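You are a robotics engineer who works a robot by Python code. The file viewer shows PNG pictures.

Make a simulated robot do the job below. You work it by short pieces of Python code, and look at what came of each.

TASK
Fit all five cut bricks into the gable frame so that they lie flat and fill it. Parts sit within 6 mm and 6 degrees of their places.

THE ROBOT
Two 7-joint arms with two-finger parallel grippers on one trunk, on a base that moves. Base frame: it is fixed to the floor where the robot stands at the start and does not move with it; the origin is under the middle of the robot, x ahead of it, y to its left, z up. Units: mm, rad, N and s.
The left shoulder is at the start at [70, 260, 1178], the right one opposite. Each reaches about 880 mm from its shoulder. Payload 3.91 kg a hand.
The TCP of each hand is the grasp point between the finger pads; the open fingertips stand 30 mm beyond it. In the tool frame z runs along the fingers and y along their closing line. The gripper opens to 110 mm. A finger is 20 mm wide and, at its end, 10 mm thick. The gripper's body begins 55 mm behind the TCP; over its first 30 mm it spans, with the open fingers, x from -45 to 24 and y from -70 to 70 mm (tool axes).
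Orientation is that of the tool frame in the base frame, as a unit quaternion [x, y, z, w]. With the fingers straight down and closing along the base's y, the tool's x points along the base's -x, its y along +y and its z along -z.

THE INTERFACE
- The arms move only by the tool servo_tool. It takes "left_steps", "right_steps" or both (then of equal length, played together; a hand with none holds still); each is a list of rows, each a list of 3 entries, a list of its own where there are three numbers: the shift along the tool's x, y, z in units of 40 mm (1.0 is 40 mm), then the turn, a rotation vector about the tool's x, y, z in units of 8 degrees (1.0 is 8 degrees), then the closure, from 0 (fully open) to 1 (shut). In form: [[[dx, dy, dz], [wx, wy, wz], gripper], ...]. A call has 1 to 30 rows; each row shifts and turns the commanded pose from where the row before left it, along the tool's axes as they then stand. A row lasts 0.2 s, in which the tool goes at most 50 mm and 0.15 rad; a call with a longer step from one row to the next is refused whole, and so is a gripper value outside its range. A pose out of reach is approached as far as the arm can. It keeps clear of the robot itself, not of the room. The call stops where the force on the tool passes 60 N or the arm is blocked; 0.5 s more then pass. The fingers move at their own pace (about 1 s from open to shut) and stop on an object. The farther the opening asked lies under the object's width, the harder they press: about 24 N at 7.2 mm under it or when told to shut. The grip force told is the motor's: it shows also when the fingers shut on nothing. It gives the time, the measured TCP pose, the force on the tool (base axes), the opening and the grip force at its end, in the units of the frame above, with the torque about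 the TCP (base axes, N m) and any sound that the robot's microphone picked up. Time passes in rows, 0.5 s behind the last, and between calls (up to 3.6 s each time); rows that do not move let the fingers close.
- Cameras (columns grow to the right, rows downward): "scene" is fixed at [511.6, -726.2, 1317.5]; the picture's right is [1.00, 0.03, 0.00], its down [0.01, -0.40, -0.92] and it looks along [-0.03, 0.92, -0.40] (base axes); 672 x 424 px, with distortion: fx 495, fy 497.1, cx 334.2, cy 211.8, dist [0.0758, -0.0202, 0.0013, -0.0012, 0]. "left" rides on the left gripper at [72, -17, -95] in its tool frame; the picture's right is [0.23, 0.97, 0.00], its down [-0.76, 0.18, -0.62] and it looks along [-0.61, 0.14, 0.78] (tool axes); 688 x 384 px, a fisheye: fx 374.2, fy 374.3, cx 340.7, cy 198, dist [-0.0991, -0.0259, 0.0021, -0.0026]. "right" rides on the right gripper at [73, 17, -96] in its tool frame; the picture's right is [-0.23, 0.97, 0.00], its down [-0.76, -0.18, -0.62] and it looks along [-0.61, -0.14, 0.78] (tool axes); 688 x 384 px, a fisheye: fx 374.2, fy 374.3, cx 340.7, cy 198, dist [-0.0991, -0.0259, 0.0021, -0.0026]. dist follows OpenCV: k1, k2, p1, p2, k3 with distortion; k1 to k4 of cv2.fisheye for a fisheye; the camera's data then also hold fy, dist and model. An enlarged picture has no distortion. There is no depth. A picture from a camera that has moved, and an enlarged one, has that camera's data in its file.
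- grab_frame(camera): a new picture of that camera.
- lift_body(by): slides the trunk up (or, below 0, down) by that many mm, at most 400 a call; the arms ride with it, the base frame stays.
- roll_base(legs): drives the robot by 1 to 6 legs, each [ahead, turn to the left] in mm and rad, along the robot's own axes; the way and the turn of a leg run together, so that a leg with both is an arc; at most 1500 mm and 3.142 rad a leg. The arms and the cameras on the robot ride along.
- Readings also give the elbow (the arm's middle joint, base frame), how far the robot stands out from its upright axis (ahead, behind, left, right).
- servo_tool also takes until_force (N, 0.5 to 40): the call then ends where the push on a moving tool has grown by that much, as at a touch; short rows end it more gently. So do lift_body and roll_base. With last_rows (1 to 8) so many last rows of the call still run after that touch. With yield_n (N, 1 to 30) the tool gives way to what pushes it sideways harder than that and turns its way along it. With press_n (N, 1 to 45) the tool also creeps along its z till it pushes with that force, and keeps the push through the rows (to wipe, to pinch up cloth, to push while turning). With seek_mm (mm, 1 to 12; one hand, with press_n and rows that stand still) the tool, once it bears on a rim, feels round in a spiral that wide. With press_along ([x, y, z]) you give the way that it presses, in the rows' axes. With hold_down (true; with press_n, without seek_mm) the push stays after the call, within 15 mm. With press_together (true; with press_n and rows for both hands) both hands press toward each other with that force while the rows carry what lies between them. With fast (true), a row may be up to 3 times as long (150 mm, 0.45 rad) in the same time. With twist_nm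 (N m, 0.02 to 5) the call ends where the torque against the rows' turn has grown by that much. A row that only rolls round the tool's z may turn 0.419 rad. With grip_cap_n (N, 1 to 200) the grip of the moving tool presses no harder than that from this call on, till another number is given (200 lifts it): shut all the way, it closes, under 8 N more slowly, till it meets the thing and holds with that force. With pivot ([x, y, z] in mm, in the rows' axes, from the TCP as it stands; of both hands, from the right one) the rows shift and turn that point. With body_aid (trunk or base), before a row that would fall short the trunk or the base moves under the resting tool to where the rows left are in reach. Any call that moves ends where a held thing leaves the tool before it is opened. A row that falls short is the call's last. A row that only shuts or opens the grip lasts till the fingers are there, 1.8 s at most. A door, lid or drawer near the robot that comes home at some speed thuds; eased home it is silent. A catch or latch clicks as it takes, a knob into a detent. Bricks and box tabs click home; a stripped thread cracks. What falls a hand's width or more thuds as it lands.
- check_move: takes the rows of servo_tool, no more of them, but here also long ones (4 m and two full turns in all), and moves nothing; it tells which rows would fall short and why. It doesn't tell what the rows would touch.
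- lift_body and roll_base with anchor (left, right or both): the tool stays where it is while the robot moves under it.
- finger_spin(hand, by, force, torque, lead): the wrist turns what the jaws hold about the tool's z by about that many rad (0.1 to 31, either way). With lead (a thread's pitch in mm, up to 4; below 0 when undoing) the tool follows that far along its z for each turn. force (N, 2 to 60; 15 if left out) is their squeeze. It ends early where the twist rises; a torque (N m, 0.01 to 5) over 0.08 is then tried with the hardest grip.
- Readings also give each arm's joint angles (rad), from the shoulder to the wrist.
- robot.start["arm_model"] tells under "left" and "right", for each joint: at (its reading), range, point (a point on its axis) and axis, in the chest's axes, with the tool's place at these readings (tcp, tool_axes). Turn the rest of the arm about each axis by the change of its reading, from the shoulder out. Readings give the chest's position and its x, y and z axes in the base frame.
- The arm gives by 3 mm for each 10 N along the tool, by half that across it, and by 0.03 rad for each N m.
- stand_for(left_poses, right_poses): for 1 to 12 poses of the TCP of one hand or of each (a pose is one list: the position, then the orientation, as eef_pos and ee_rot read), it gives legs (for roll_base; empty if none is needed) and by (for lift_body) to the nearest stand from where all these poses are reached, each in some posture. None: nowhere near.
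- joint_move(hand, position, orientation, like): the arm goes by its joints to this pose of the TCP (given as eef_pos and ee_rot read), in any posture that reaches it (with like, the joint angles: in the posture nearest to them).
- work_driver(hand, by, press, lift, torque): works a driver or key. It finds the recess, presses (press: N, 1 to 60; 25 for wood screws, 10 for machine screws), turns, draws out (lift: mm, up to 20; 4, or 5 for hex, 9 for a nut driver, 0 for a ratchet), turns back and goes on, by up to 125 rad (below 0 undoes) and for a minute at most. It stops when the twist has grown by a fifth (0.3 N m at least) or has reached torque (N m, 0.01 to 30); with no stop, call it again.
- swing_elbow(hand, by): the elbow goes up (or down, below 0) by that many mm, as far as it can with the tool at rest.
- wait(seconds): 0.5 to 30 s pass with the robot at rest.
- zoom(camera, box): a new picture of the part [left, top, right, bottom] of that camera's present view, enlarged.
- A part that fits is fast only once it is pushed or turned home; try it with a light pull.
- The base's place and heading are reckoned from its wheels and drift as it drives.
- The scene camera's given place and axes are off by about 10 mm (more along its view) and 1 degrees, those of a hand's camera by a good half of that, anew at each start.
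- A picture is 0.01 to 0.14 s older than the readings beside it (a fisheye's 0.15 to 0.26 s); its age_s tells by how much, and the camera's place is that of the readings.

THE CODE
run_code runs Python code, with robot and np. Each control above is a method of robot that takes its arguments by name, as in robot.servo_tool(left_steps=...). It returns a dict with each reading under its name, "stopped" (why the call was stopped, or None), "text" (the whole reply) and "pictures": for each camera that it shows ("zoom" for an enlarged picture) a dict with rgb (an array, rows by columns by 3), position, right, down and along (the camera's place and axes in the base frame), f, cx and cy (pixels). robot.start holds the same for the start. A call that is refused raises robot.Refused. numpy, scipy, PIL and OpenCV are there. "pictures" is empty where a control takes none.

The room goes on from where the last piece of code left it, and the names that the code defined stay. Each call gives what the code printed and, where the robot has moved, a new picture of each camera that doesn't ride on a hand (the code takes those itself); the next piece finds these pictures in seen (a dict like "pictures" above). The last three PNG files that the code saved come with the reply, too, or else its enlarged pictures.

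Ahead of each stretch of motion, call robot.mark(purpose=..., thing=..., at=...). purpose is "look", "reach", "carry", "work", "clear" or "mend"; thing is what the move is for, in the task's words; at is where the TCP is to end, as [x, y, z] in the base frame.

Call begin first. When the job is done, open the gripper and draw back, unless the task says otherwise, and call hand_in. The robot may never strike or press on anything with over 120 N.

Request:
begin()

```text
The code runs in /workdir/runs/start0.
clock: 0.0
left_eef_pos: [566.5, 280.8, 1106.9]
left_ee_rot: [0.0, 1.0, 0.0, 0.0]
left_force: [0.0, -0.4, 0.1]
left_ft_torque: [0.03, 0.05, -0.01]
left_grip_width: 109.9
left_grasp_force: 0.0
left_joint angles: [2.192, 0.489, -2.053, 1.494, -1.459, 0.55, 2.473]
left_elbow: [358.0, 417.6, 1370.4]
right_eef_pos: [353.6, -159.0, 1113.0]
right_ee_rot: [0.001, 1.0, 0.001, 0.0]
right_force: [-0.5, -0.4, -0.5]
right_ft_torque: [-0.02, 0.0, -0.01]
right_grip_width: 110.0
right_grasp_force: 0.1
right_joint angles: [2.225, 0.48, -1.553, 2.372, -1.342, 0.627, -2.738]
right_elbow: [349.8, -406.5, 1390.2]
trunk travel left (down, up): [-688.0, 252.0]
robot x, y, heading: [0.2, 2.7, 0.0]
stands out: [621.0, 284.0, 496.0, 471.0]
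chest position: [0.3, 0.2, 1178.2]
chest axes: [[1.0, 0.0, -0.0002], [0.0, 1.0, 0.0], [0.0002, 0.0, 1.0]]
at 0 s; pictures: scene
```

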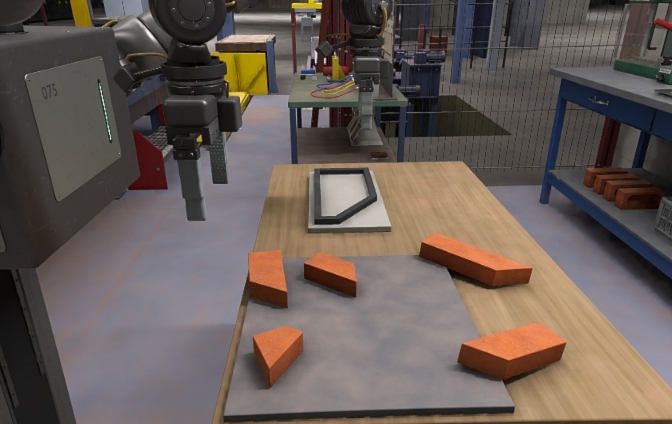

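```python
from PIL import Image
import cv2, json
print(robot.start.keys())
print({k:v for k,v in robot.start.items() if k not in('pictures','text')})
P={}
for c in ['left','right','scene']:
    r=robot.grab_frame(camera=c)
    P[c]=r['pictures'][c]
    print(c,{k:v for k,v in P[c].items() if k!='rgb'})
def save(p,name,s=1):
    im=Image.fromarray(p['rgb'] if isinstance(p,dict) else p)
    if s!=1: im=im.resize((int(im.width*s),int(im.height*s)),Image.LANCZOS)
    im.save(name)
save(P['left'],'l0.png',2);save(P['right'],'r0.png',2);save(P['scene'],'s0.png',2)
```

```text
dict_keys(['stopped', 'text', 'clock', 'left_eef_pos', 'left_ee_rot', 'left_force', 'left_ft_torque', 'left_grip_width', 'left_grasp_force', 'left_joint angles', 'left_elbow', 'right_eef_pos', 'right_ee_rot', 'right_force', 'right_ft_torque', 'right_grip_width', 'right_grasp_force', 'right_joint angles', 'right_elbow', 'trunk travel left (down, up)', 'robot x, y, heading', 'stands out', 'chest position', 'chest axes', 'pictures', 'arm_model'])
{'stopped': None, 'clock': 0.0, 'left_eef_pos': [566.5, 280.8, 1106.9], 'left_ee_rot': [0.0, 1.0, 0.0, 0.0], 'left_force': [0.0, -0.4, 0.1], 'left_ft_torque': [0.03, 0.05, -0.01], 'left_grip_width': 109.9, 'left_grasp_force': 0.0, 'left_joint angles': [2.192, 0.489, -2.053, 1.494, -1.459, 0.55, 2.473], 'left_elbow': [358.0, 417.6, 1370.4], 'right_eef_pos': [353.6, -159.0, 1113.0], 'right_ee_rot': [0.001, 1.0, 0.001, 0.0], 'right_force': [-0.5, -0.4, -0.5], 'right_ft_torque': [-0.02, 0.0, -0.01], 'right_grip_width': 110.0, 'right_grasp_force': 0.1, 'right_joint angles': [2.225, 0.48, -1.553, 2.372, -1.342, 0.627, -2.738], 'right_elbow': [349.8, -406.5, 1390.2], 'trunk travel left (down, up)': [-688.0, 252.0], 'robot x, y, heading': [0.2, 2.7, 0.0], 'stands out': [621.0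, 284.0, 496.0, 471.0], 'chest position': [0.3, 0.2, 1178.2], 'chest axes': [[1.0, 0.0, -0.0002], [0.0, 1.0, 0.0], [0.0002, 0.0, 1.0]], 'arm_model': {'left': {'at': [2.19178, 0.48834, -2.05163, 1.49383, -1.45997, 0.55013, 2.47366], 'range': [[-1.15192, 2.96706], [-0.40143, 2.56563], [-2.56563, 2.56563], [0.03491, 2.51327], [-1.46608, 1.46608], [-2.00713, 2.00713], [-3.00197, 3.00197]], 'point': [[69.8, 187.8, 0.1], [69.8, 260.1, 0.1], [151.3, 313.4, 58.4], [360.4, 413.3, 190.4], [534.5, 256.9, 184.8], [566.3, 282.0, 118.7], [566.3, 282.0, 63.7]], 'axis': [[0.0, -1.0, 0.0], [-0.582, 0.0, 0.8132], [-0.7182, -0.4691, -0.514], [0.3395, 0.4085, -0.8472], [-0.6693, -0.5279, -0.5228], [-0.6192, 0.7852, -0.0002], [-0.0002, 0.0001, 1.0]], 'slides': [False, False, False, False, False, False, False], 'tcp': [566.4, 282.0, -71.3], 'tool_axes': [[-1.0, 0.0001, -0.0002], [0.0001, 1.0, -0.0001], [0.0002, -0.0001, -1.0]]}, 'right': {'at': [2.22442, 0.47927, -1.55317, 2.37138, -1.34286, 0.62605, -2.73912], 'range': [[-1.15192, 2.96706], [-0.40143, 2.56563], [-2.56563, 2.56563], [0.03491, 2.51327], [-1.46608, 1.46608], [-2.00713, 2.00713], [-3.00197, 3.00197]], 'point': [[69.8, -187.8, 0.1], [69.8, -260.2, 0.1], [149.7, -312.5, 61.3], [347.3, -407.2, 213.4], [310.5, -177.2, 189.3], [352.4, -159.4, 126.6], [352.5, -159.4, 71.6]], 'axis': [[0.0, -1.0, 0.0], [0.6082, 0.0, -0.7938], [0.7043, -0.4612, 0.5397], [-0.6146, -0.0157, 0.7887], [0.7454, 0.3156, 0.5872], [-0.3903, 0.9207, 0.0007], [0.0011, 0.0012, -1.0]], 'slides': [False, False, False, False, False, False, False], 'tcp': [352.6, -159.2, -63.4], 'tool_axes': [[-1.0, 0.0015, -0.0011], [0.0015, 1.0, 0.0012], [0.0011, 0.0012, -1.0]]}}}
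left {'position': array([ 496.2,  266.5, 1202.7]), 'right': array([-2.270e-01,  9.739e-01,  4.000e-04]), 'down': array([0.7617, 0.1773, 0.6231]), 'along': array([ 0.6069,  0.1417, -0.7821]), 'f': 374.2, 'cx': 340.7, 'cy': 198.0, 'fy': 374.3, 'dist': array([-0.0991, -0.0259,  0.0021, -0.0026]), 'model': 'fisheye', 'age_s': 0.167}
right {'position': array([ 280.6, -142. , 1210.3]), 'right': array([2.286e-01, 9.735e-01, 3.000e-04]), 'down': array([ 0.7611, -0.1788,  0.6236]), 'along': array([ 0.6071, -0.1423, -0.7818]), 'f': 374.2, 'cx': 340.7, 'cy': 198.0, 'fy': 374.3, 'dist': array([-0.0991, -0.0259,  0.0021, -0.0026]), 'model': 'fisheye', 'age_s': 0.239}
scene {'position': array([ 511.6, -726.2, 1317.5]), 'right': array([0.9996, 0.0274, 0.    ]), 'down': array([ 0.011 , -0.4006, -0.9162]), 'along': array([-0.0251,  0.9158, -0.4008]), 'f': 495.0, 'cx': 334.2, 'cy': 211.8, 'fy': 497.1, 'dist': array([ 0.0758, -0.0202,  0.0013, -0.0012,  0.    ]), 'model': 'radial', 'age_s': 0.03}
at 0 s; pictures: l0.png, r0.png, s0.png
```

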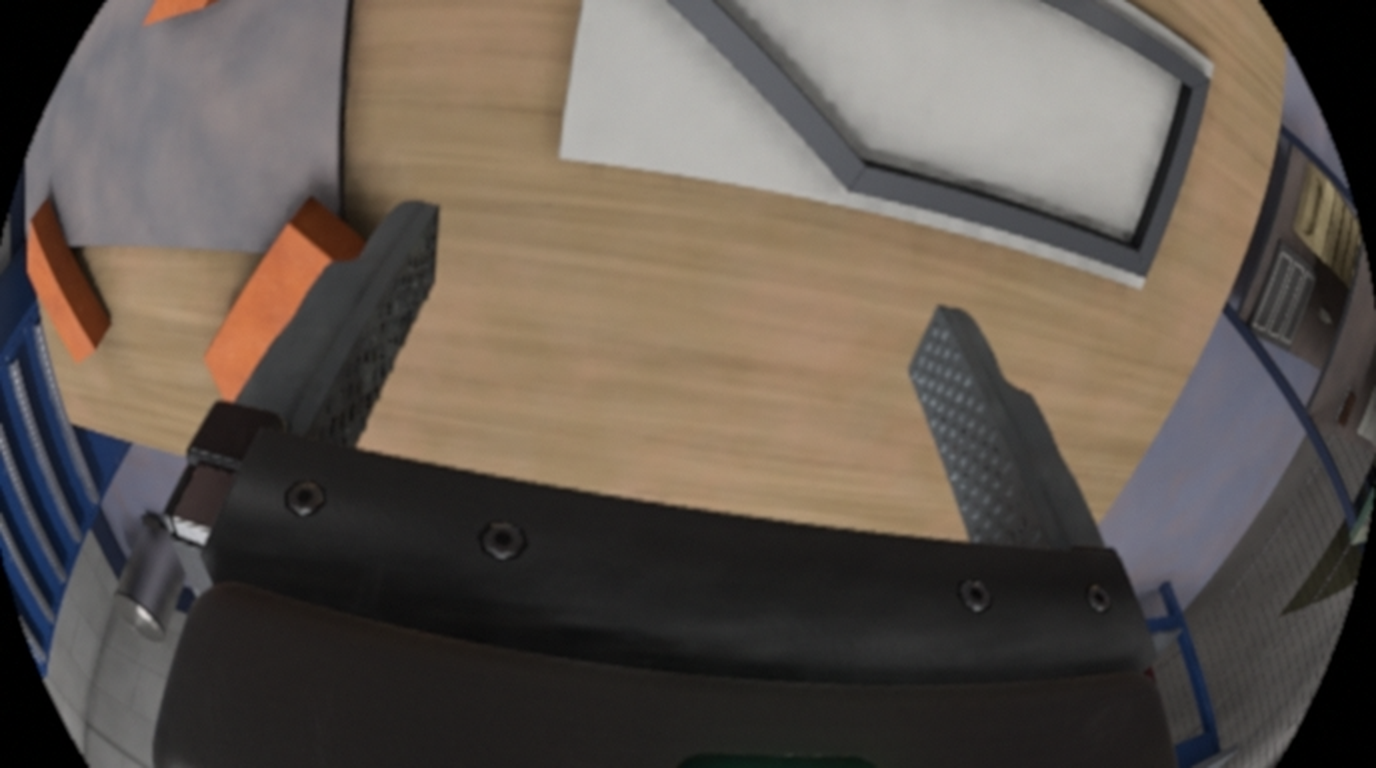

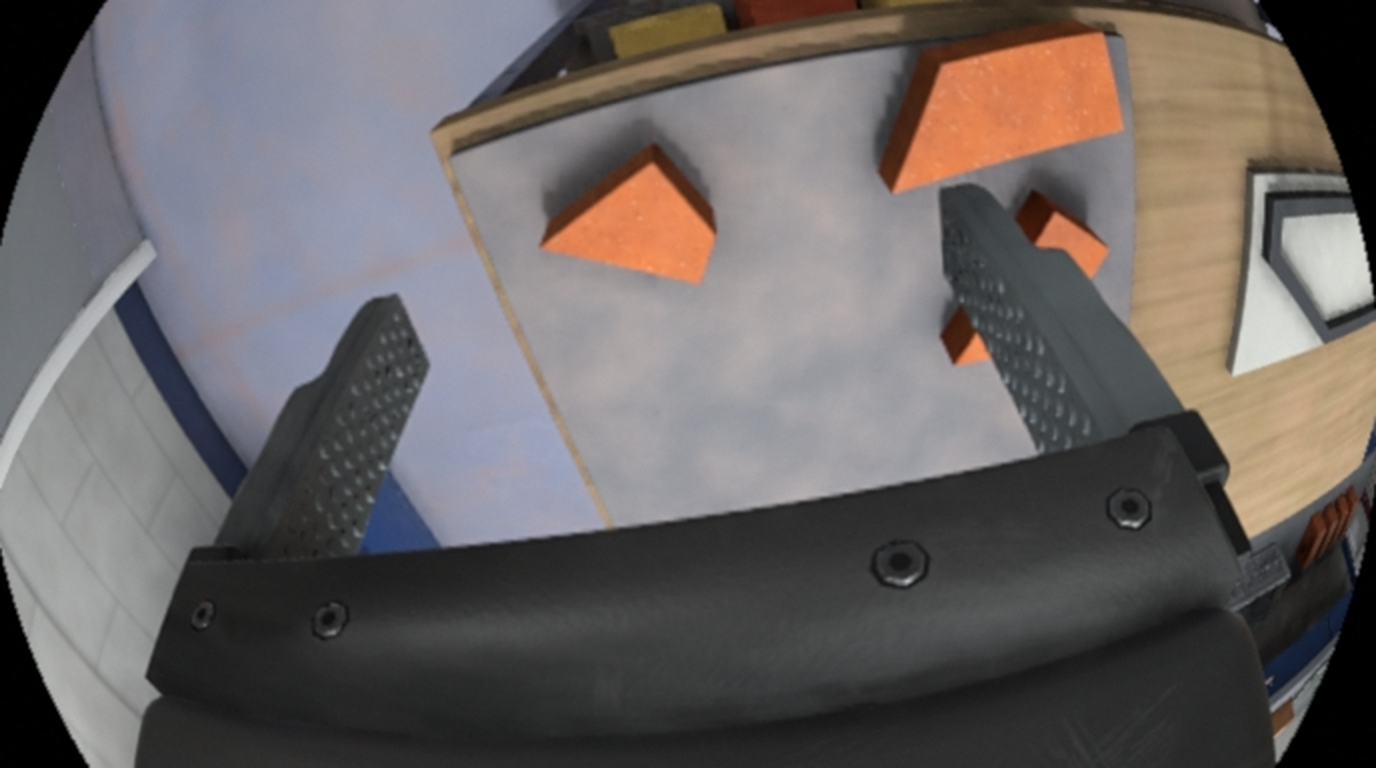

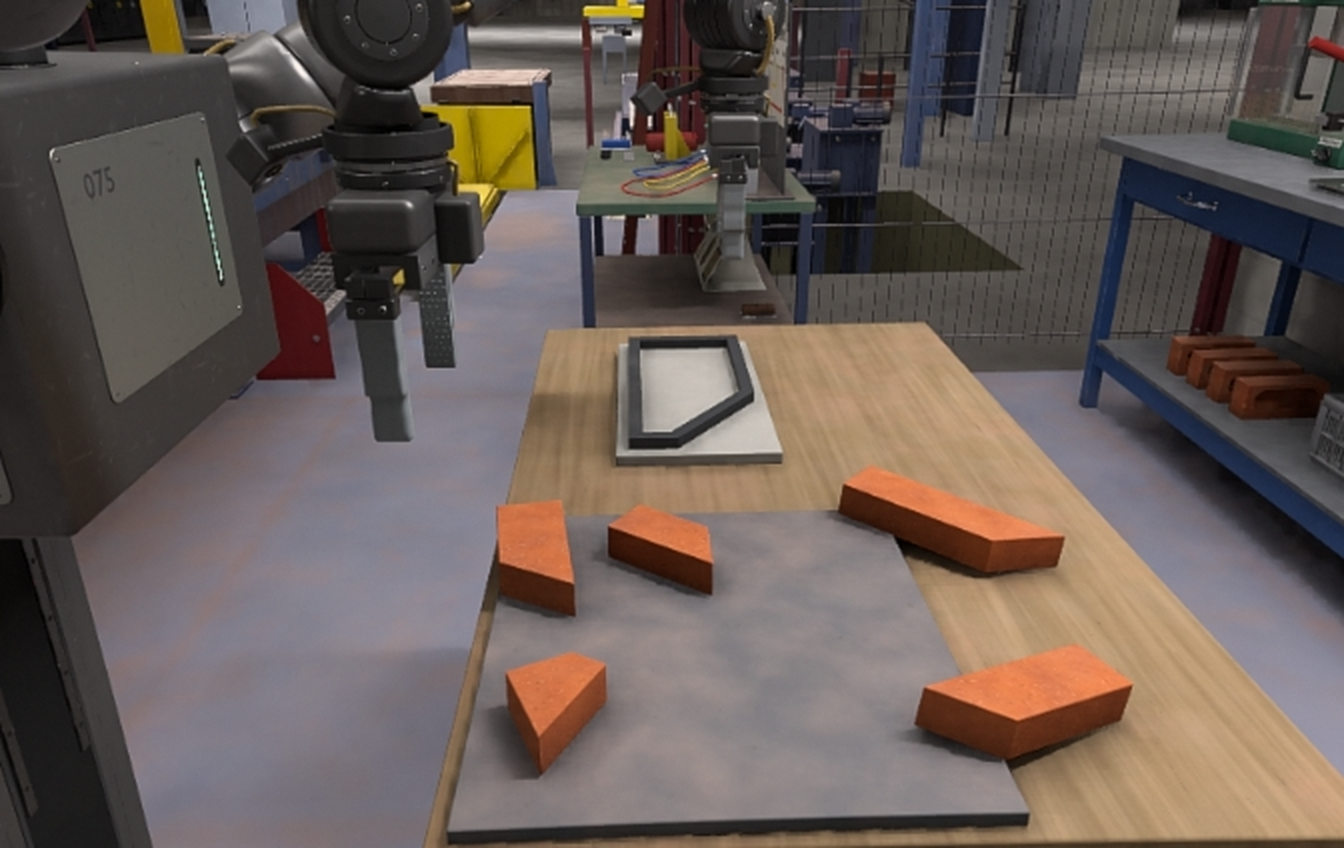

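```python
Z={}
def zoom(name,cam,box):
    r=robot.zoom(camera=cam,box=box)
    p=r['pictures']['zoom']; Z[name]=p
    print(name,p['rgb'].shape,{k:v for k,v in p.items() if k!='rgb'})
    save(p,name+'.png')
    return p
zoom('zf','scene',[292,155,412,240])
zoom('zAB','scene',[240,235,370,320])
zoom('zC','scene',[405,220,545,305])
```

```text
zf (422, 672, 3) {'position': array([ 511.6, -726.2, 1317.5]), 'right': array([0.9996, 0.0274, 0.    ]), 'down': array([ 0.011 , -0.4006, -0.9162]), 'along': array([-0.0251,  0.9158, -0.4008]), 'f': 2470.1, 'cx': 247.3, 'cy': 282.1, 'age_s': 0.03}
zAB (422, 672, 3) {'position': array([ 511.6, -726.2, 1317.5]), 'right': array([0.9996, 0.0274, 0.    ]), 'down': array([ 0.011 , -0.4006, -0.9162]), 'along': array([-0.0251,  0.9158, -0.4008]), 'f': 2481.8, 'cx': 481.5, 'cy': -115.5, 'age_s': 0.03}
zC (422, 672, 3) {'position': array([ 511.6, -726.2, 1317.5]), 'right': array([0.9996, 0.0274, 0.    ]), 'down': array([ 0.011 , -0.4006, -0.9162]), 'along': array([-0.0251,  0.9158, -0.4008]), 'f': 2411.2, 'cx': -343.6, 'cy': -33.3, 'age_s': 0.03}
at 0 s; pictures: zf.png, zAB.png, zC.png
```

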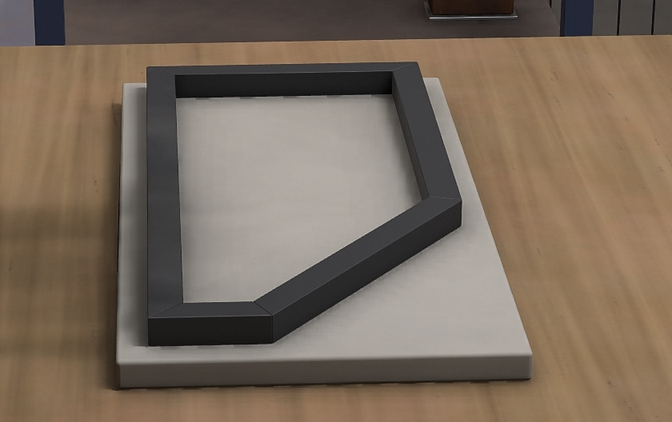

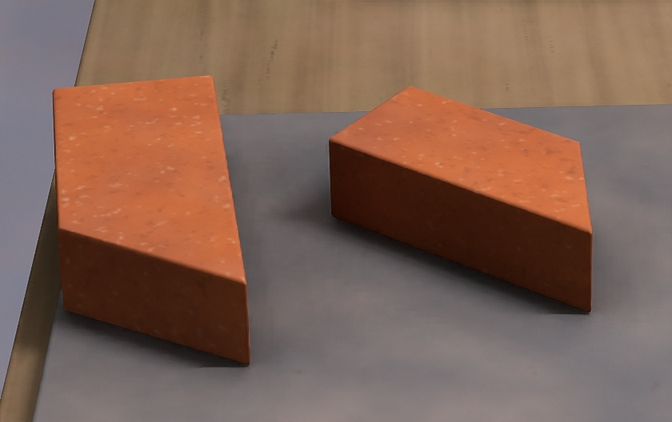

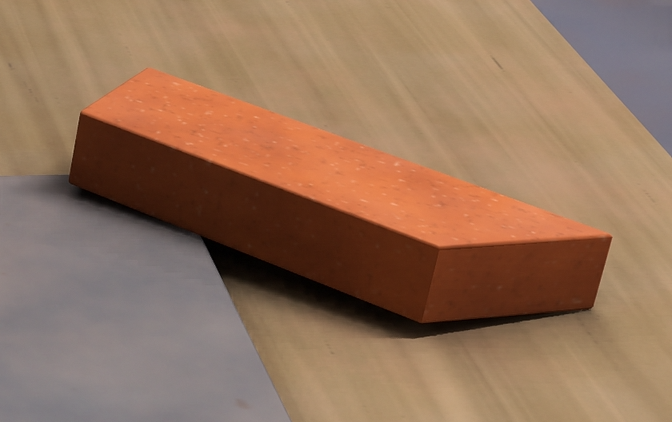

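```python
zoom('zD','scene',[220,312,340,397])
zoom('zE','scene',[448,310,578,395])
zoom('zall','scene',[200,140,620,424])
```

```text
zD (422, 672, 3) {'position': array([ 511.6, -726.2, 1317.5]), 'right': array([0.9996, 0.0274, 0.    ]), 'down': array([ 0.011 , -0.4006, -0.9162]), 'along': array([-0.0251,  0.9158, -0.4008]), 'f': 2505.4, 'cx': 607.9, 'cy': -500.8, 'age_s': 0.03}
zE (422, 672, 3) {'position': array([ 511.6, -726.2, 1317.5]), 'right': array([0.9996, 0.0274, 0.    ]), 'down': array([ 0.011 , -0.4006, -0.9162]), 'along': array([-0.0251,  0.9158, -0.4008]), 'f': 2488.8, 'cx': -549.0, 'cy': -481.9, 'age_s': 0.03}
zall (422, 672, 3) {'position': array([ 511.6, -726.2, 1317.5]), 'right': array([0.9996, 0.0274, 0.    ]), 'down': array([ 0.011 , -0.4006, -0.9162]), 'along': array([-0.0251,  0.9158, -0.4008]), 'f': 748.3, 'cx': 224.9, 'cy': 107.7, 'age_s': 0.03}
at 0 s; pictures: zD.png, zE.png, zall.png
```

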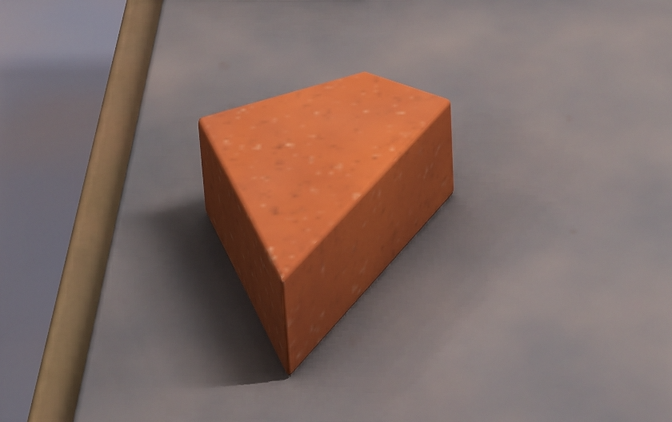

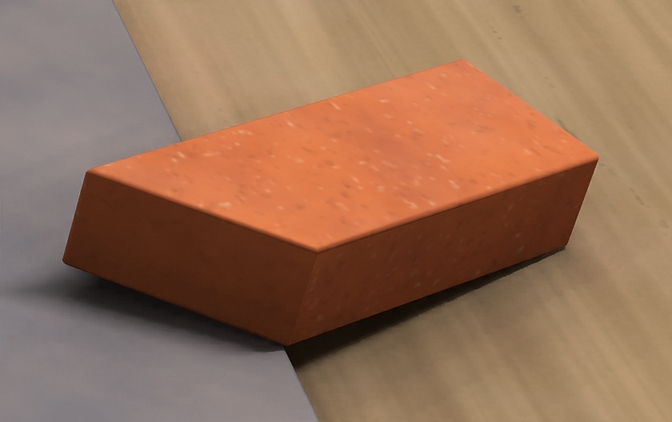

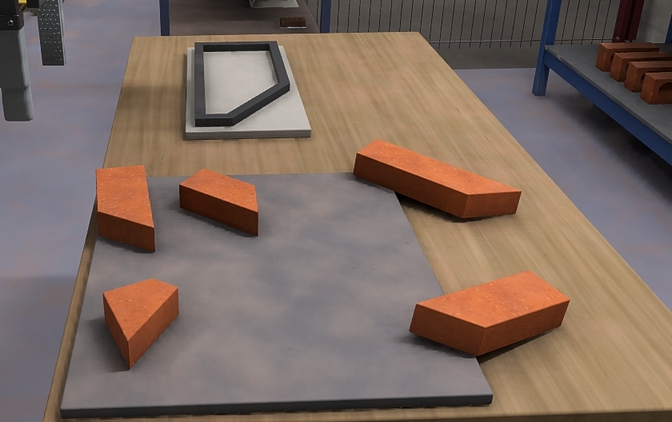

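```python
zoom('rD','right',[200,30,400,160])
zoom('rA','right',[420,0,600,120])
zoom('rF','right',[570,70,688,200])
```

```text
rD (688, 688, 3) {'position': array([ 280.6, -142. , 1210.3]), 'right': array([2.286e-01, 9.735e-01, 3.000e-04]), 'down': array([ 0.7611, -0.1788,  0.6236]), 'along': array([ 0.6071, -0.1423, -0.7818]), 'f': 1099.2, 'cx': 493.4, 'cy': 694.7, 'age_s': 0.239}
rA (688, 688, 3) {'position': array([ 280.6, -142. , 1210.3]), 'right': array([2.286e-01, 9.735e-01, 3.000e-04]), 'down': array([ 0.7611, -0.1788,  0.6236]), 'along': array([ 0.6071, -0.1423, -0.7818]), 'f': 685.3, 'cx': -151.4, 'cy': 738.5, 'age_s': 0.239}
rF (688, 688, 3) {'position': array([ 280.6, -142. , 1210.3]), 'right': array([2.286e-01, 9.735e-01, 3.000e-04]), 'down': array([ 0.7611, -0.1788,  0.6236]), 'along': array([ 0.6071, -0.1423, -0.7818]), 'f': 319.1, 'cx': 3.6, 'cy': 684.1, 'age_s': 0.239}
at 0 s; pictures: rD.png, rA.png, rF.png
```

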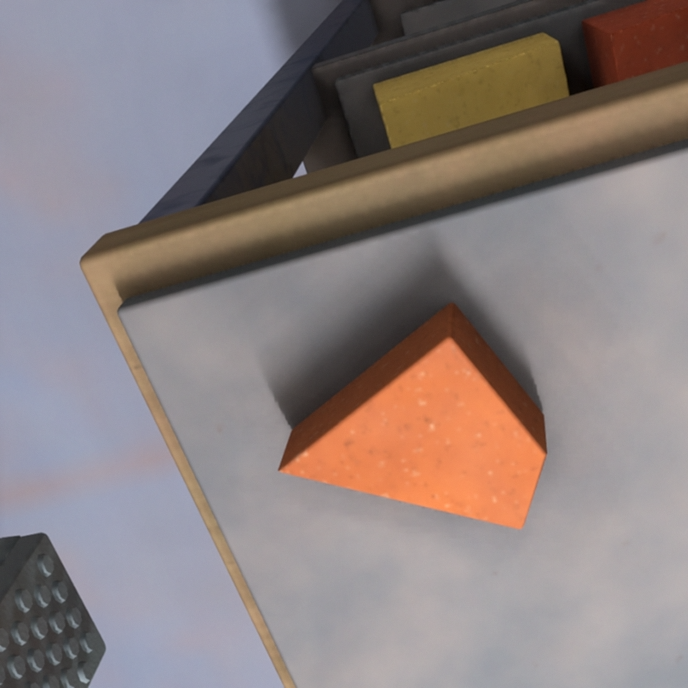

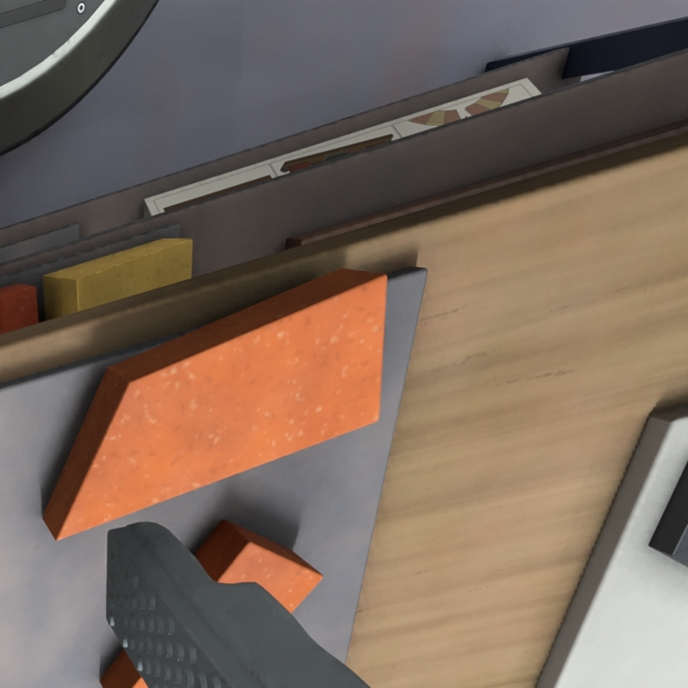

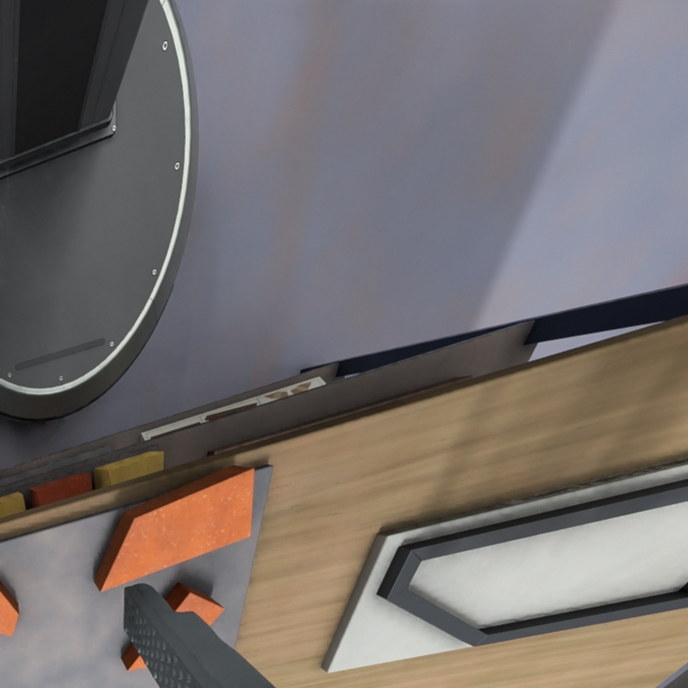

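```python
zoom('lF1','left',[260,0,460,125])
zoom('lF2','left',[420,0,640,155])
zoom('lC','left',[0,70,210,215])
```

```text
lF1 (688, 688, 3) {'position': array([ 496.2,  266.5, 1202.7]), 'right': array([-2.270e-01,  9.739e-01,  4.000e-04]), 'down': array([0.7617, 0.1773, 0.6231]), 'along': array([ 0.6069,  0.1417, -0.7821]), 'f': 1066.5, 'cx': 271.4, 'cy': 794.9, 'age_s': 0.167}
lF2 (688, 688, 3) {'position': array([ 496.2,  266.5, 1202.7]), 'right': array([-2.270e-01,  9.739e-01,  4.000e-04]), 'down': array([0.7617, 0.1773, 0.6231]), 'along': array([ 0.6069,  0.1417, -0.7821]), 'f': 339.5, 'cx': -40.2, 'cy': 727.9, 'age_s': 0.167}
lC (688, 688, 3) {'position': array([ 496.2,  266.5, 1202.7]), 'right': array([-2.270e-01,  9.739e-01,  4.000e-04]), 'down': array([0.7617, 0.1773, 0.6231]), 'along': array([ 0.6069,  0.1417, -0.7821]), 'f': 307.7, 'cx': 659.8, 'cy': 659.8, 'age_s': 0.167}
at 0 s; pictures: lF1.png, lF2.png, lC.png
```

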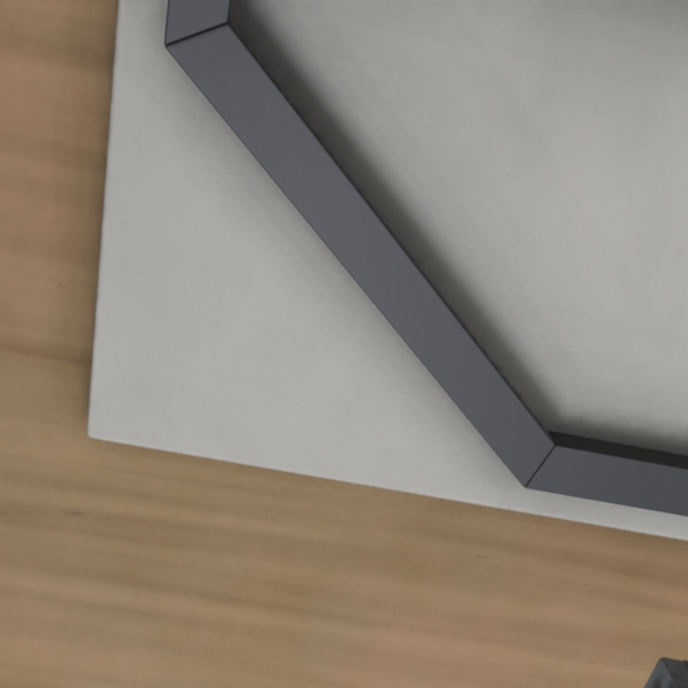

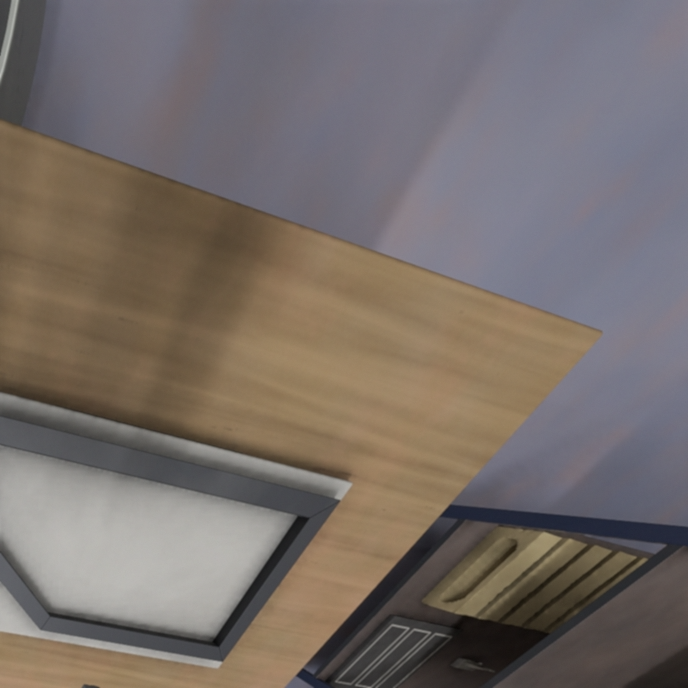

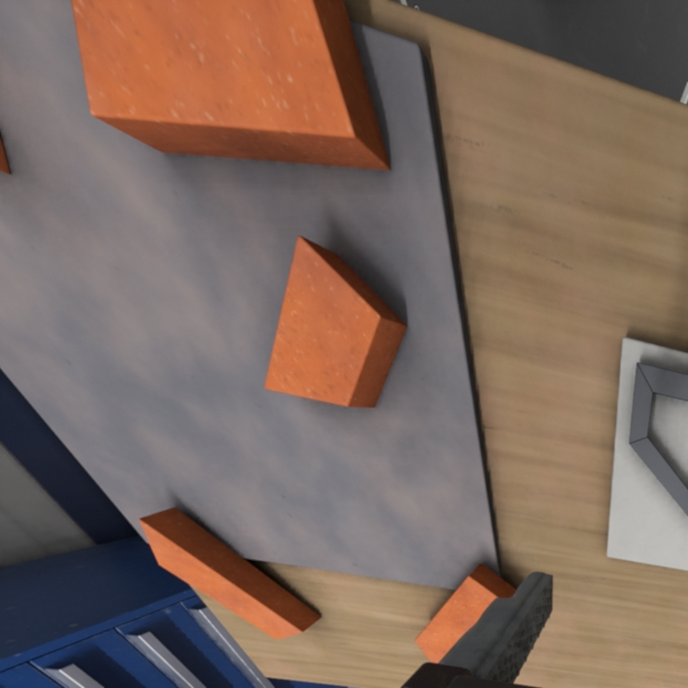

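```python
zoom('lF3','left',[270,20,600,145])
def ray(p,u,v):
    if 'dist' in p:
        K=np.array([[p['f'],0,p['cx']],[0,p['fy'],p['cy']],[0,0,1]])
        pt=np.array([[[u,v]]],float)
        if p['model']=='fisheye': x,y=cv2.fisheye.undistortPoints(pt,K,np.array(p['dist']))[0,0]
        else: x,y=cv2.undistortPoints(pt,K,np.array(p['dist']))[0,0]
    else: x,y=(u-p['cx'])/p['f'],(v-p['cy'])/p['f']
    d=x*p['right']+y*p['down']+p['along']
    return np.array(p['position'],float),d/np.linalg.norm(d)
def tri(obs):
    A=np.zeros((3,3));b=np.zeros(3);rs=[]
    for n,u,v in obs:
        o,d=ray(Z[n],u,v);M=np.eye(3)-np.outer(d,d);A+=M;b+=M@o;rs.append((o,M))
    X=np.linalg.solve(A,b)
    return X,[round(float(np.linalg.norm(M@(X-o))),1) for o,M in rs]
def onz(p,u,v,z):
    o,d=ray(p,u,v);return o+d*(z-o[2])/d[2]
np.set_printoptions(precision=1,suppress=True,linewidth=150)
O={
'D0':[('zD',284,281),('rD',278,469)],
'D1':[('zD',451,100),('rD',522,528)],
'D2':[('zD',366,71),('rD',546,454)],
'D3':[('zD',199,119),('rD',451,336)],
'A0':[('zAB',246,282),('rA',57,540),('lC',91,114)],
'A1':[('zAB',212,75),('rA',379,420),('lC',353,137)],
'A2':[('zAB',53,90),('rA',387,274)],
'A3':[('zAB',59,229),('rA',129,381)],
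'B0':[('zAB',330,139),('rA',250,540),('lC',300,236)],
'B1':[('zAB',592,233),('lC',265,388)],
'B2':[('zAB',580,142),('lC',348,406)],
'B3':[('zAB',410,86),('rA',323,576),('lC',382,319)],
'Fo1':[('zf',273,316),('lF1',165,44),('rF',389,597)],
'Fi1':[('zf',254,301),('lF1',229,22),('rF',410,587)],
'Fo2':[('zf',461,199),('lF1',526,487)],
'Fi2':[('zf',430,197),('lF1',556,445)],
'Fo3':[('zf',417,62),('lF2',222,661)],
'Fi3':[('zf',393,71),('lF2',217,647)],
'Fo4':[('zf',146,66),('lF2',341,499)],
'Fi4':[('zf',175,74),('lF2',309,517)],
}
for k,o in O.items(): print(k,*tri(o))
```

```text
lF3 (688, 688, 3) {'position': array([ 496.2,  266.5, 1202.7]), 'right': array([-2.270e-01,  9.739e-01,  4.000e-04]), 'down': array([0.7617, 0.1773, 0.6231]), 'along': array([ 0.6069,  0.1417, -0.7821]), 'f': 509.4, 'cx': 109.3, 'cy': 579.4, 'age_s': 0.167}
D0 [ 419.7 -244.1  897.3] [0.5, 0.5]
D1 [ 455.4 -174.3  899.9] [1.4, 1.4]
D2 [ 431.4 -161.8  899.8] [1.8, 1.8]
D3 [ 389.3 -181.4  897.9] [2.3, 2.3]
A0 [431.5 -69.3 888.4] [12.5, 4.3, 11.2]
A1 [406.1  68.8 888.7] [14.8, 4.4, 11.5]
A2 [344.3  43.4 903.5] [5.9, 5.9]
A3 [361.6 -46.5 900.6] [4.2, 4.2]
B0 [451.8  22.9 888.5] [13.9, 5.2, 11.2]
B1 [538.7 -29.2 890.3] [10.2, 10.2]
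B2 [535.6  28.8 891.4] [10.6, 10.6]
B3 [478.9  61.7 889.3] [15.1, 6.6, 11.7]
Fo1 [511.3 240.9 878.1] [15.2, 10.5, 7.0]
Fi1 [503.1 255.8 878.7] [15.5, 10.7, 6.7]
Fo2 [593.9 370.6 886.2] [11.2, 11.2]
Fi2 [579.7 375.  884.9] [11.5, 11.5]
Fo3 [580.  555.2 893.3] [12.0, 12.0]
Fi3 [567.5 540.8 892.7] [12.8, 12.8]
Fo4 [436.4 567.7 879.2] [16.2, 16.2]
Fi4 [453.  550.5 881.5] [15.8, 15.8]
at 0 s; pictures: lF3.png
```

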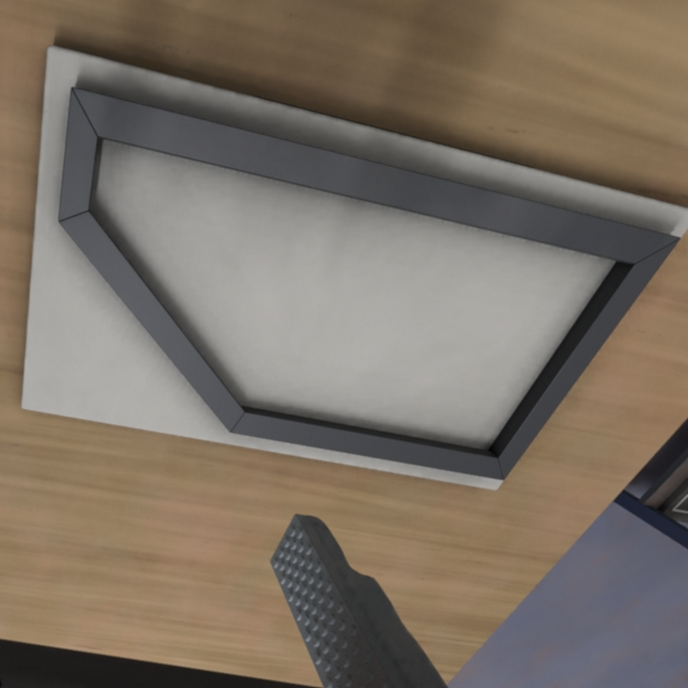

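```python
zoom('sRf','scene',[150,140,270,228])
zoom('sLf','scene',[310,70,420,145])
zoom('sT','scene',[200,330,540,424])
```

```text
sRf (422, 672, 3) {'position': array([ 511.6, -726.2, 1317.5]), 'right': array([1., 0., 0.]), 'down': array([ 0. , -0.4, -0.9]), 'along': array([-0. ,  0.9, -0.4]), 'f': 2391.7, 'cx': 930.6, 'cy': 344.5, 'age_s': 0.03}
sLf (422, 672, 3) {'position': array([ 511.6, -726.2, 1317.5]), 'right': array([1., 0., 0.]), 'down': array([ 0. , -0.4, -0.9]), 'along': array([-0. ,  0.9, -0.4]), 'f': 2821.8, 'cx': 160.9, 'cy': 800.9, 'age_s': 0.03}
sT (422, 672, 3) {'position': array([ 511.6, -726.2, 1317.5]), 'right': array([1., 0., 0.]), 'down': array([ 0. , -0.4, -0.9]), 'along': array([-0. ,  0.9, -0.4]), 'f': 991.5, 'cx': 265.7, 'cy': 2.8, 'age_s': 0.03}
at 0 s; pictures: sRf.png, sLf.png, sT.png
```

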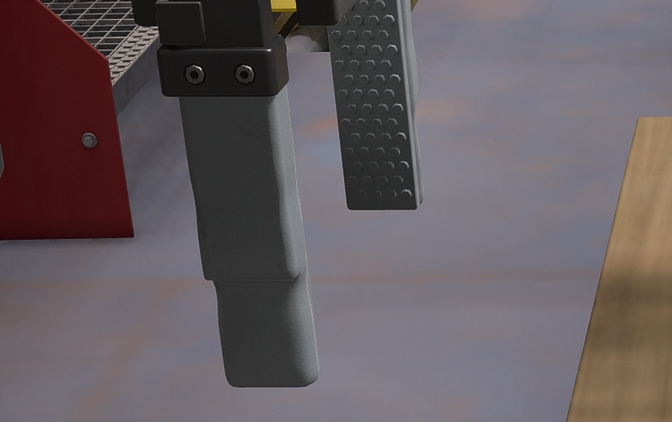

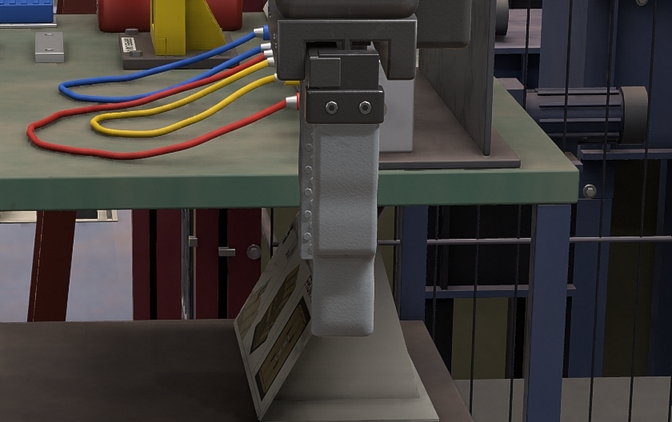

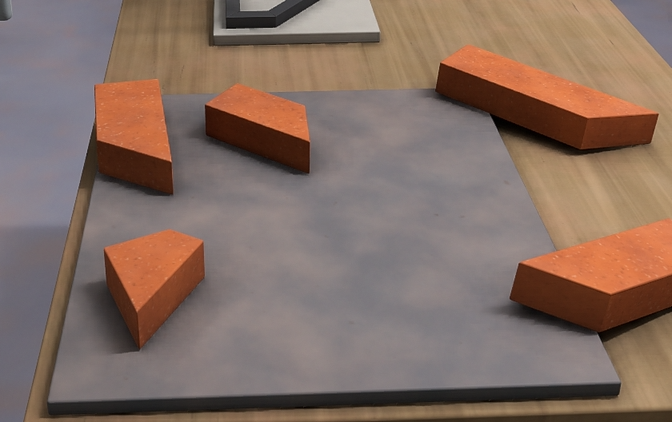

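```python
zoom('lfa','left',[150,80,270,220])
zoom('lfb','left',[430,130,550,270])
zoom('lCE','left',[60,90,200,210])
```

```text
lfa (688, 688, 3) {'position': array([ 496.2,  266.5, 1202.7]), 'right': array([-0.2,  1. ,  0. ]), 'down': array([0.8, 0.2, 0.6]), 'along': array([ 0.6,  0.1, -0.8]), 'f': 1538.4, 'cx': 964.5, 'cy': 584.7, 'age_s': 0.167}
lfb (688, 688, 3) {'position': array([ 496.2,  266.5, 1202.7]), 'right': array([-0.2,  1. ,  0. ]), 'down': array([0.8, 0.2, 0.6]), 'along': array([ 0.6,  0.1, -0.8]), 'f': 1536.9, 'cx': -359.6, 'cy': 333.5, 'age_s': 0.167}
lCE (688, 688, 3) {'position': array([ 496.2,  266.5, 1202.7]), 'right': array([-0.2,  1. ,  0. ]), 'down': array([0.8, 0.2, 0.6]), 'along': array([ 0.6,  0.1, -0.8]), 'f': 924.9, 'cx': 1059.3, 'cy': 526.7, 'age_s': 0.167}
at 0 s; pictures: lfa.png, lfb.png, lCE.png
```

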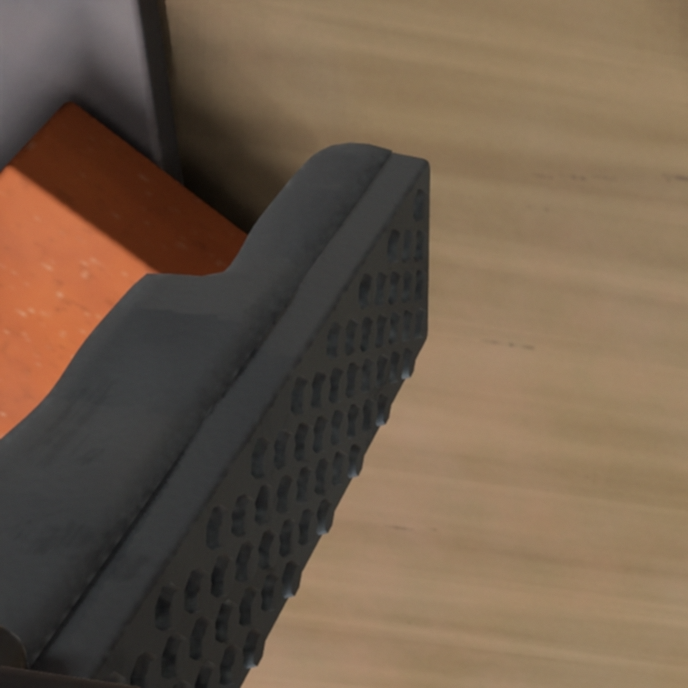

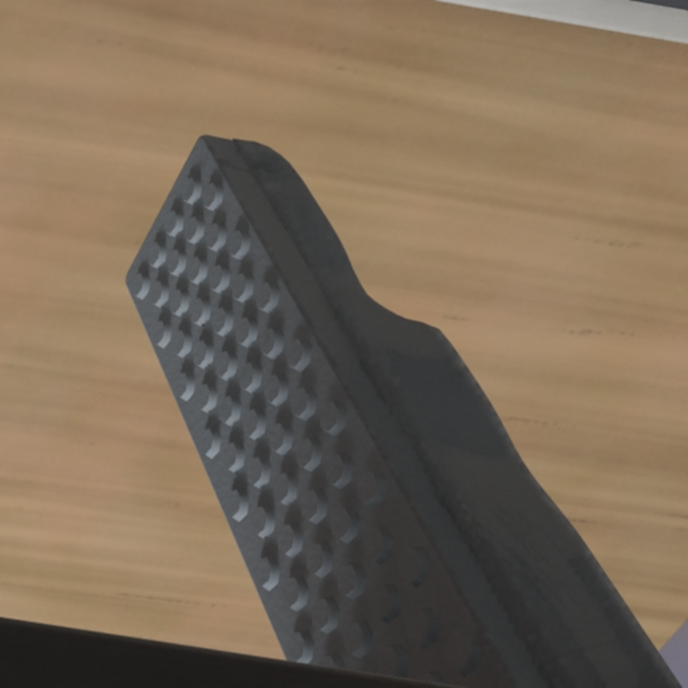

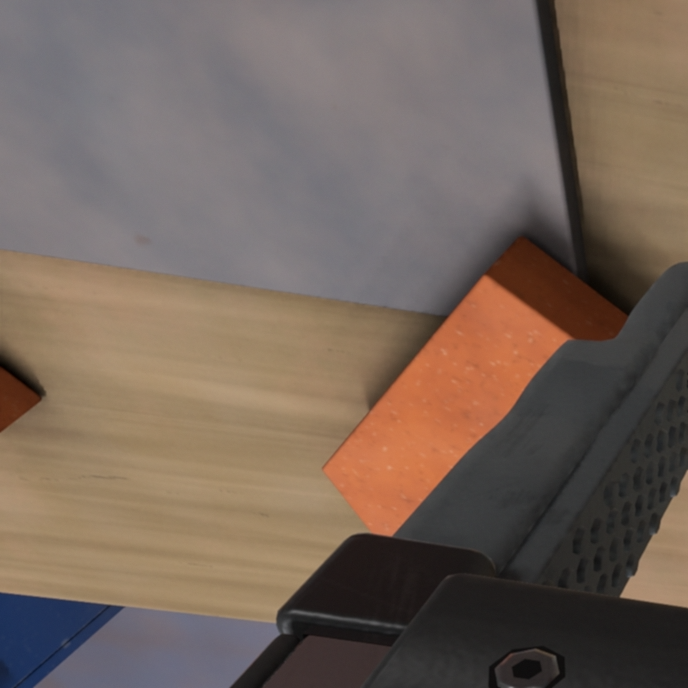

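```python
zoom('rfa','right',[130,130,250,270])
zoom('rfb','right',[430,80,560,220])
```

```text
rfa (688, 688, 3) {'position': array([ 280.6, -142. , 1210.3]), 'right': array([0.2, 1. , 0. ]), 'down': array([ 0.8, -0.2,  0.6]), 'along': array([ 0.6, -0.1, -0.8]), 'f': 1530.7, 'cx': 1052.7, 'cy': 333.6, 'age_s': 0.239}
rfb (688, 688, 3) {'position': array([ 280.6, -142. , 1210.3]), 'right': array([0.2, 1. , 0. ]), 'down': array([ 0.8, -0.2,  0.6]), 'along': array([ 0.6, -0.1, -0.8]), 'f': 1367.6, 'cx': -335.6, 'cy': 571.2, 'age_s': 0.239}
at 0 s; pictures: rfa.png, rfb.png
```

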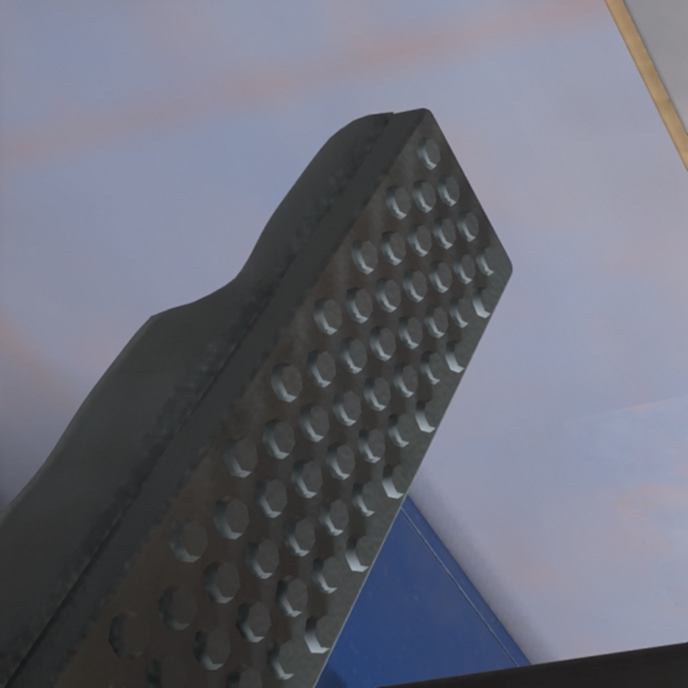

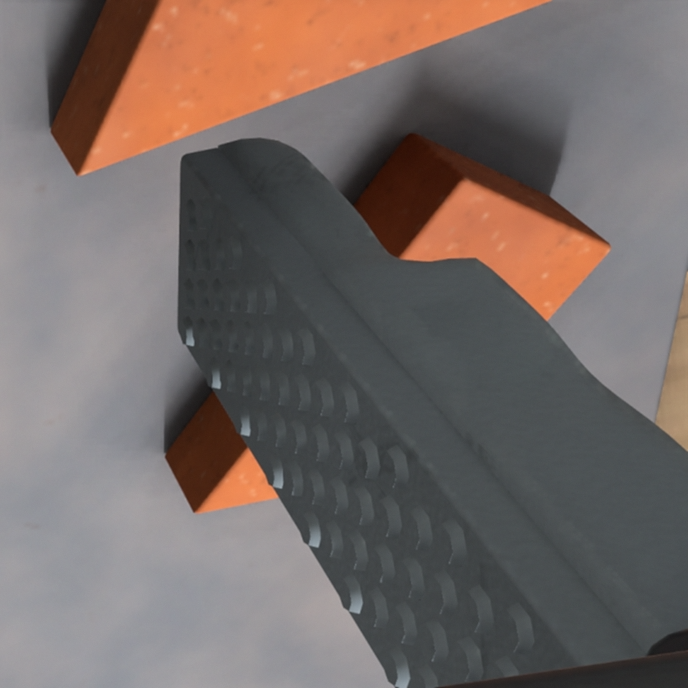

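```python
from scipy.optimize import least_squares
from scipy.spatial.transform import Rotation as Rot
for n,p in Z.items():
    p['cam']={'z':'scene','s':'scene','l':'left','r':'right'}[n[0]]
def camRT(p,e):
    R=np.array([p['right'],p['down'],p['along']],float).T
    U,_,Vt=np.linalg.svd(R);R=U@Vt
    return R@Rot.from_rotvec(np.radians(e[3:6])).as_matrix(), np.array(p['position'])+R@e[:3]
def proj(p,e,X):
    R,t=camRT(p,e);c=(np.atleast_2d(X)-t)@R
    if 'dist' in p:
        K=np.array([[p['f'],0,p['cx']],[0,p['fy'],p['cy']],[0,0,1]])
        if p['model']=='fisheye': return cv2.fisheye.projectPoints(c[None].astype(float),np.zeros(3),np.zeros(3),K,np.array(p['dist']))[0][0]
        return cv2.projectPoints(c.astype(float),np.zeros(3),np.zeros(3),K,np.array(p['dist']))[0][:,0]
    return np.c_[p['cx']+p['f']*c[:,0]/c[:,2],p['cy']+p['f']*c[:,1]/c[:,2]]
S=robot.start
def T(r,h): return Rot.from_quat(r[h+'_ee_rot']).as_matrix(),np.array(r[h+'_eef_pos'],float)
RL,tL=T(S,'left');RR,tR=T(S,'right')
z6=np.zeros(6)
for n,(R,t) in {'lfa':(RL,tL),'lfb':(RL,tL),'rfa':(RR,tR),'rfb':(RR,tR),'sRf':(RR,tR),'sLf':(RL,tL)}.items():
    print(n,[(sx,sy,proj(Z[n],z6,t+R@[10*sx,55*sy,30])[0].round(0).tolist()) for sy in(-1,1) for sx in(1,-1)])
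```

```text
lfa [(1, -1, [329.0, 112.0]), (-1, -1, [334.0, 319.0]), (1, 1, [1536.0, 370.0]), (-1, 1, [1447.0, 536.0])]
lfb [(1, -1, [-994.0, -138.0]), (-1, -1, [-989.0, 68.0]), (1, 1, [211.0, 119.0]), (-1, 1, [122.0, 285.0])]
rfa [(1, -1, [477.0, 140.0]), (-1, -1, [564.0, 300.0]), (1, 1, [1648.0, -107.0]), (-1, 1, [1646.0, 91.0])]
rfb [(1, -1, [-850.0, 398.0]), (-1, -1, [-772.0, 541.0]), (1, 1, [196.0, 178.0]), (-1, 1, [194.0, 355.0])]
sRf [(1, -1, [281.0, 378.0]), (-1, -1, [365.0, 379.0]), (1, 1, [391.0, 214.0]), (-1, 1, [462.0, 215.0])]
sLf [(1, -1, [368.0, 333.0]), (-1, -1, [426.0, 333.0]), (1, 1, [356.0, 260.0]), (-1, 1, [409.0, 261.0])]
at 0 s; pictures: none, as the robot has not moved
```

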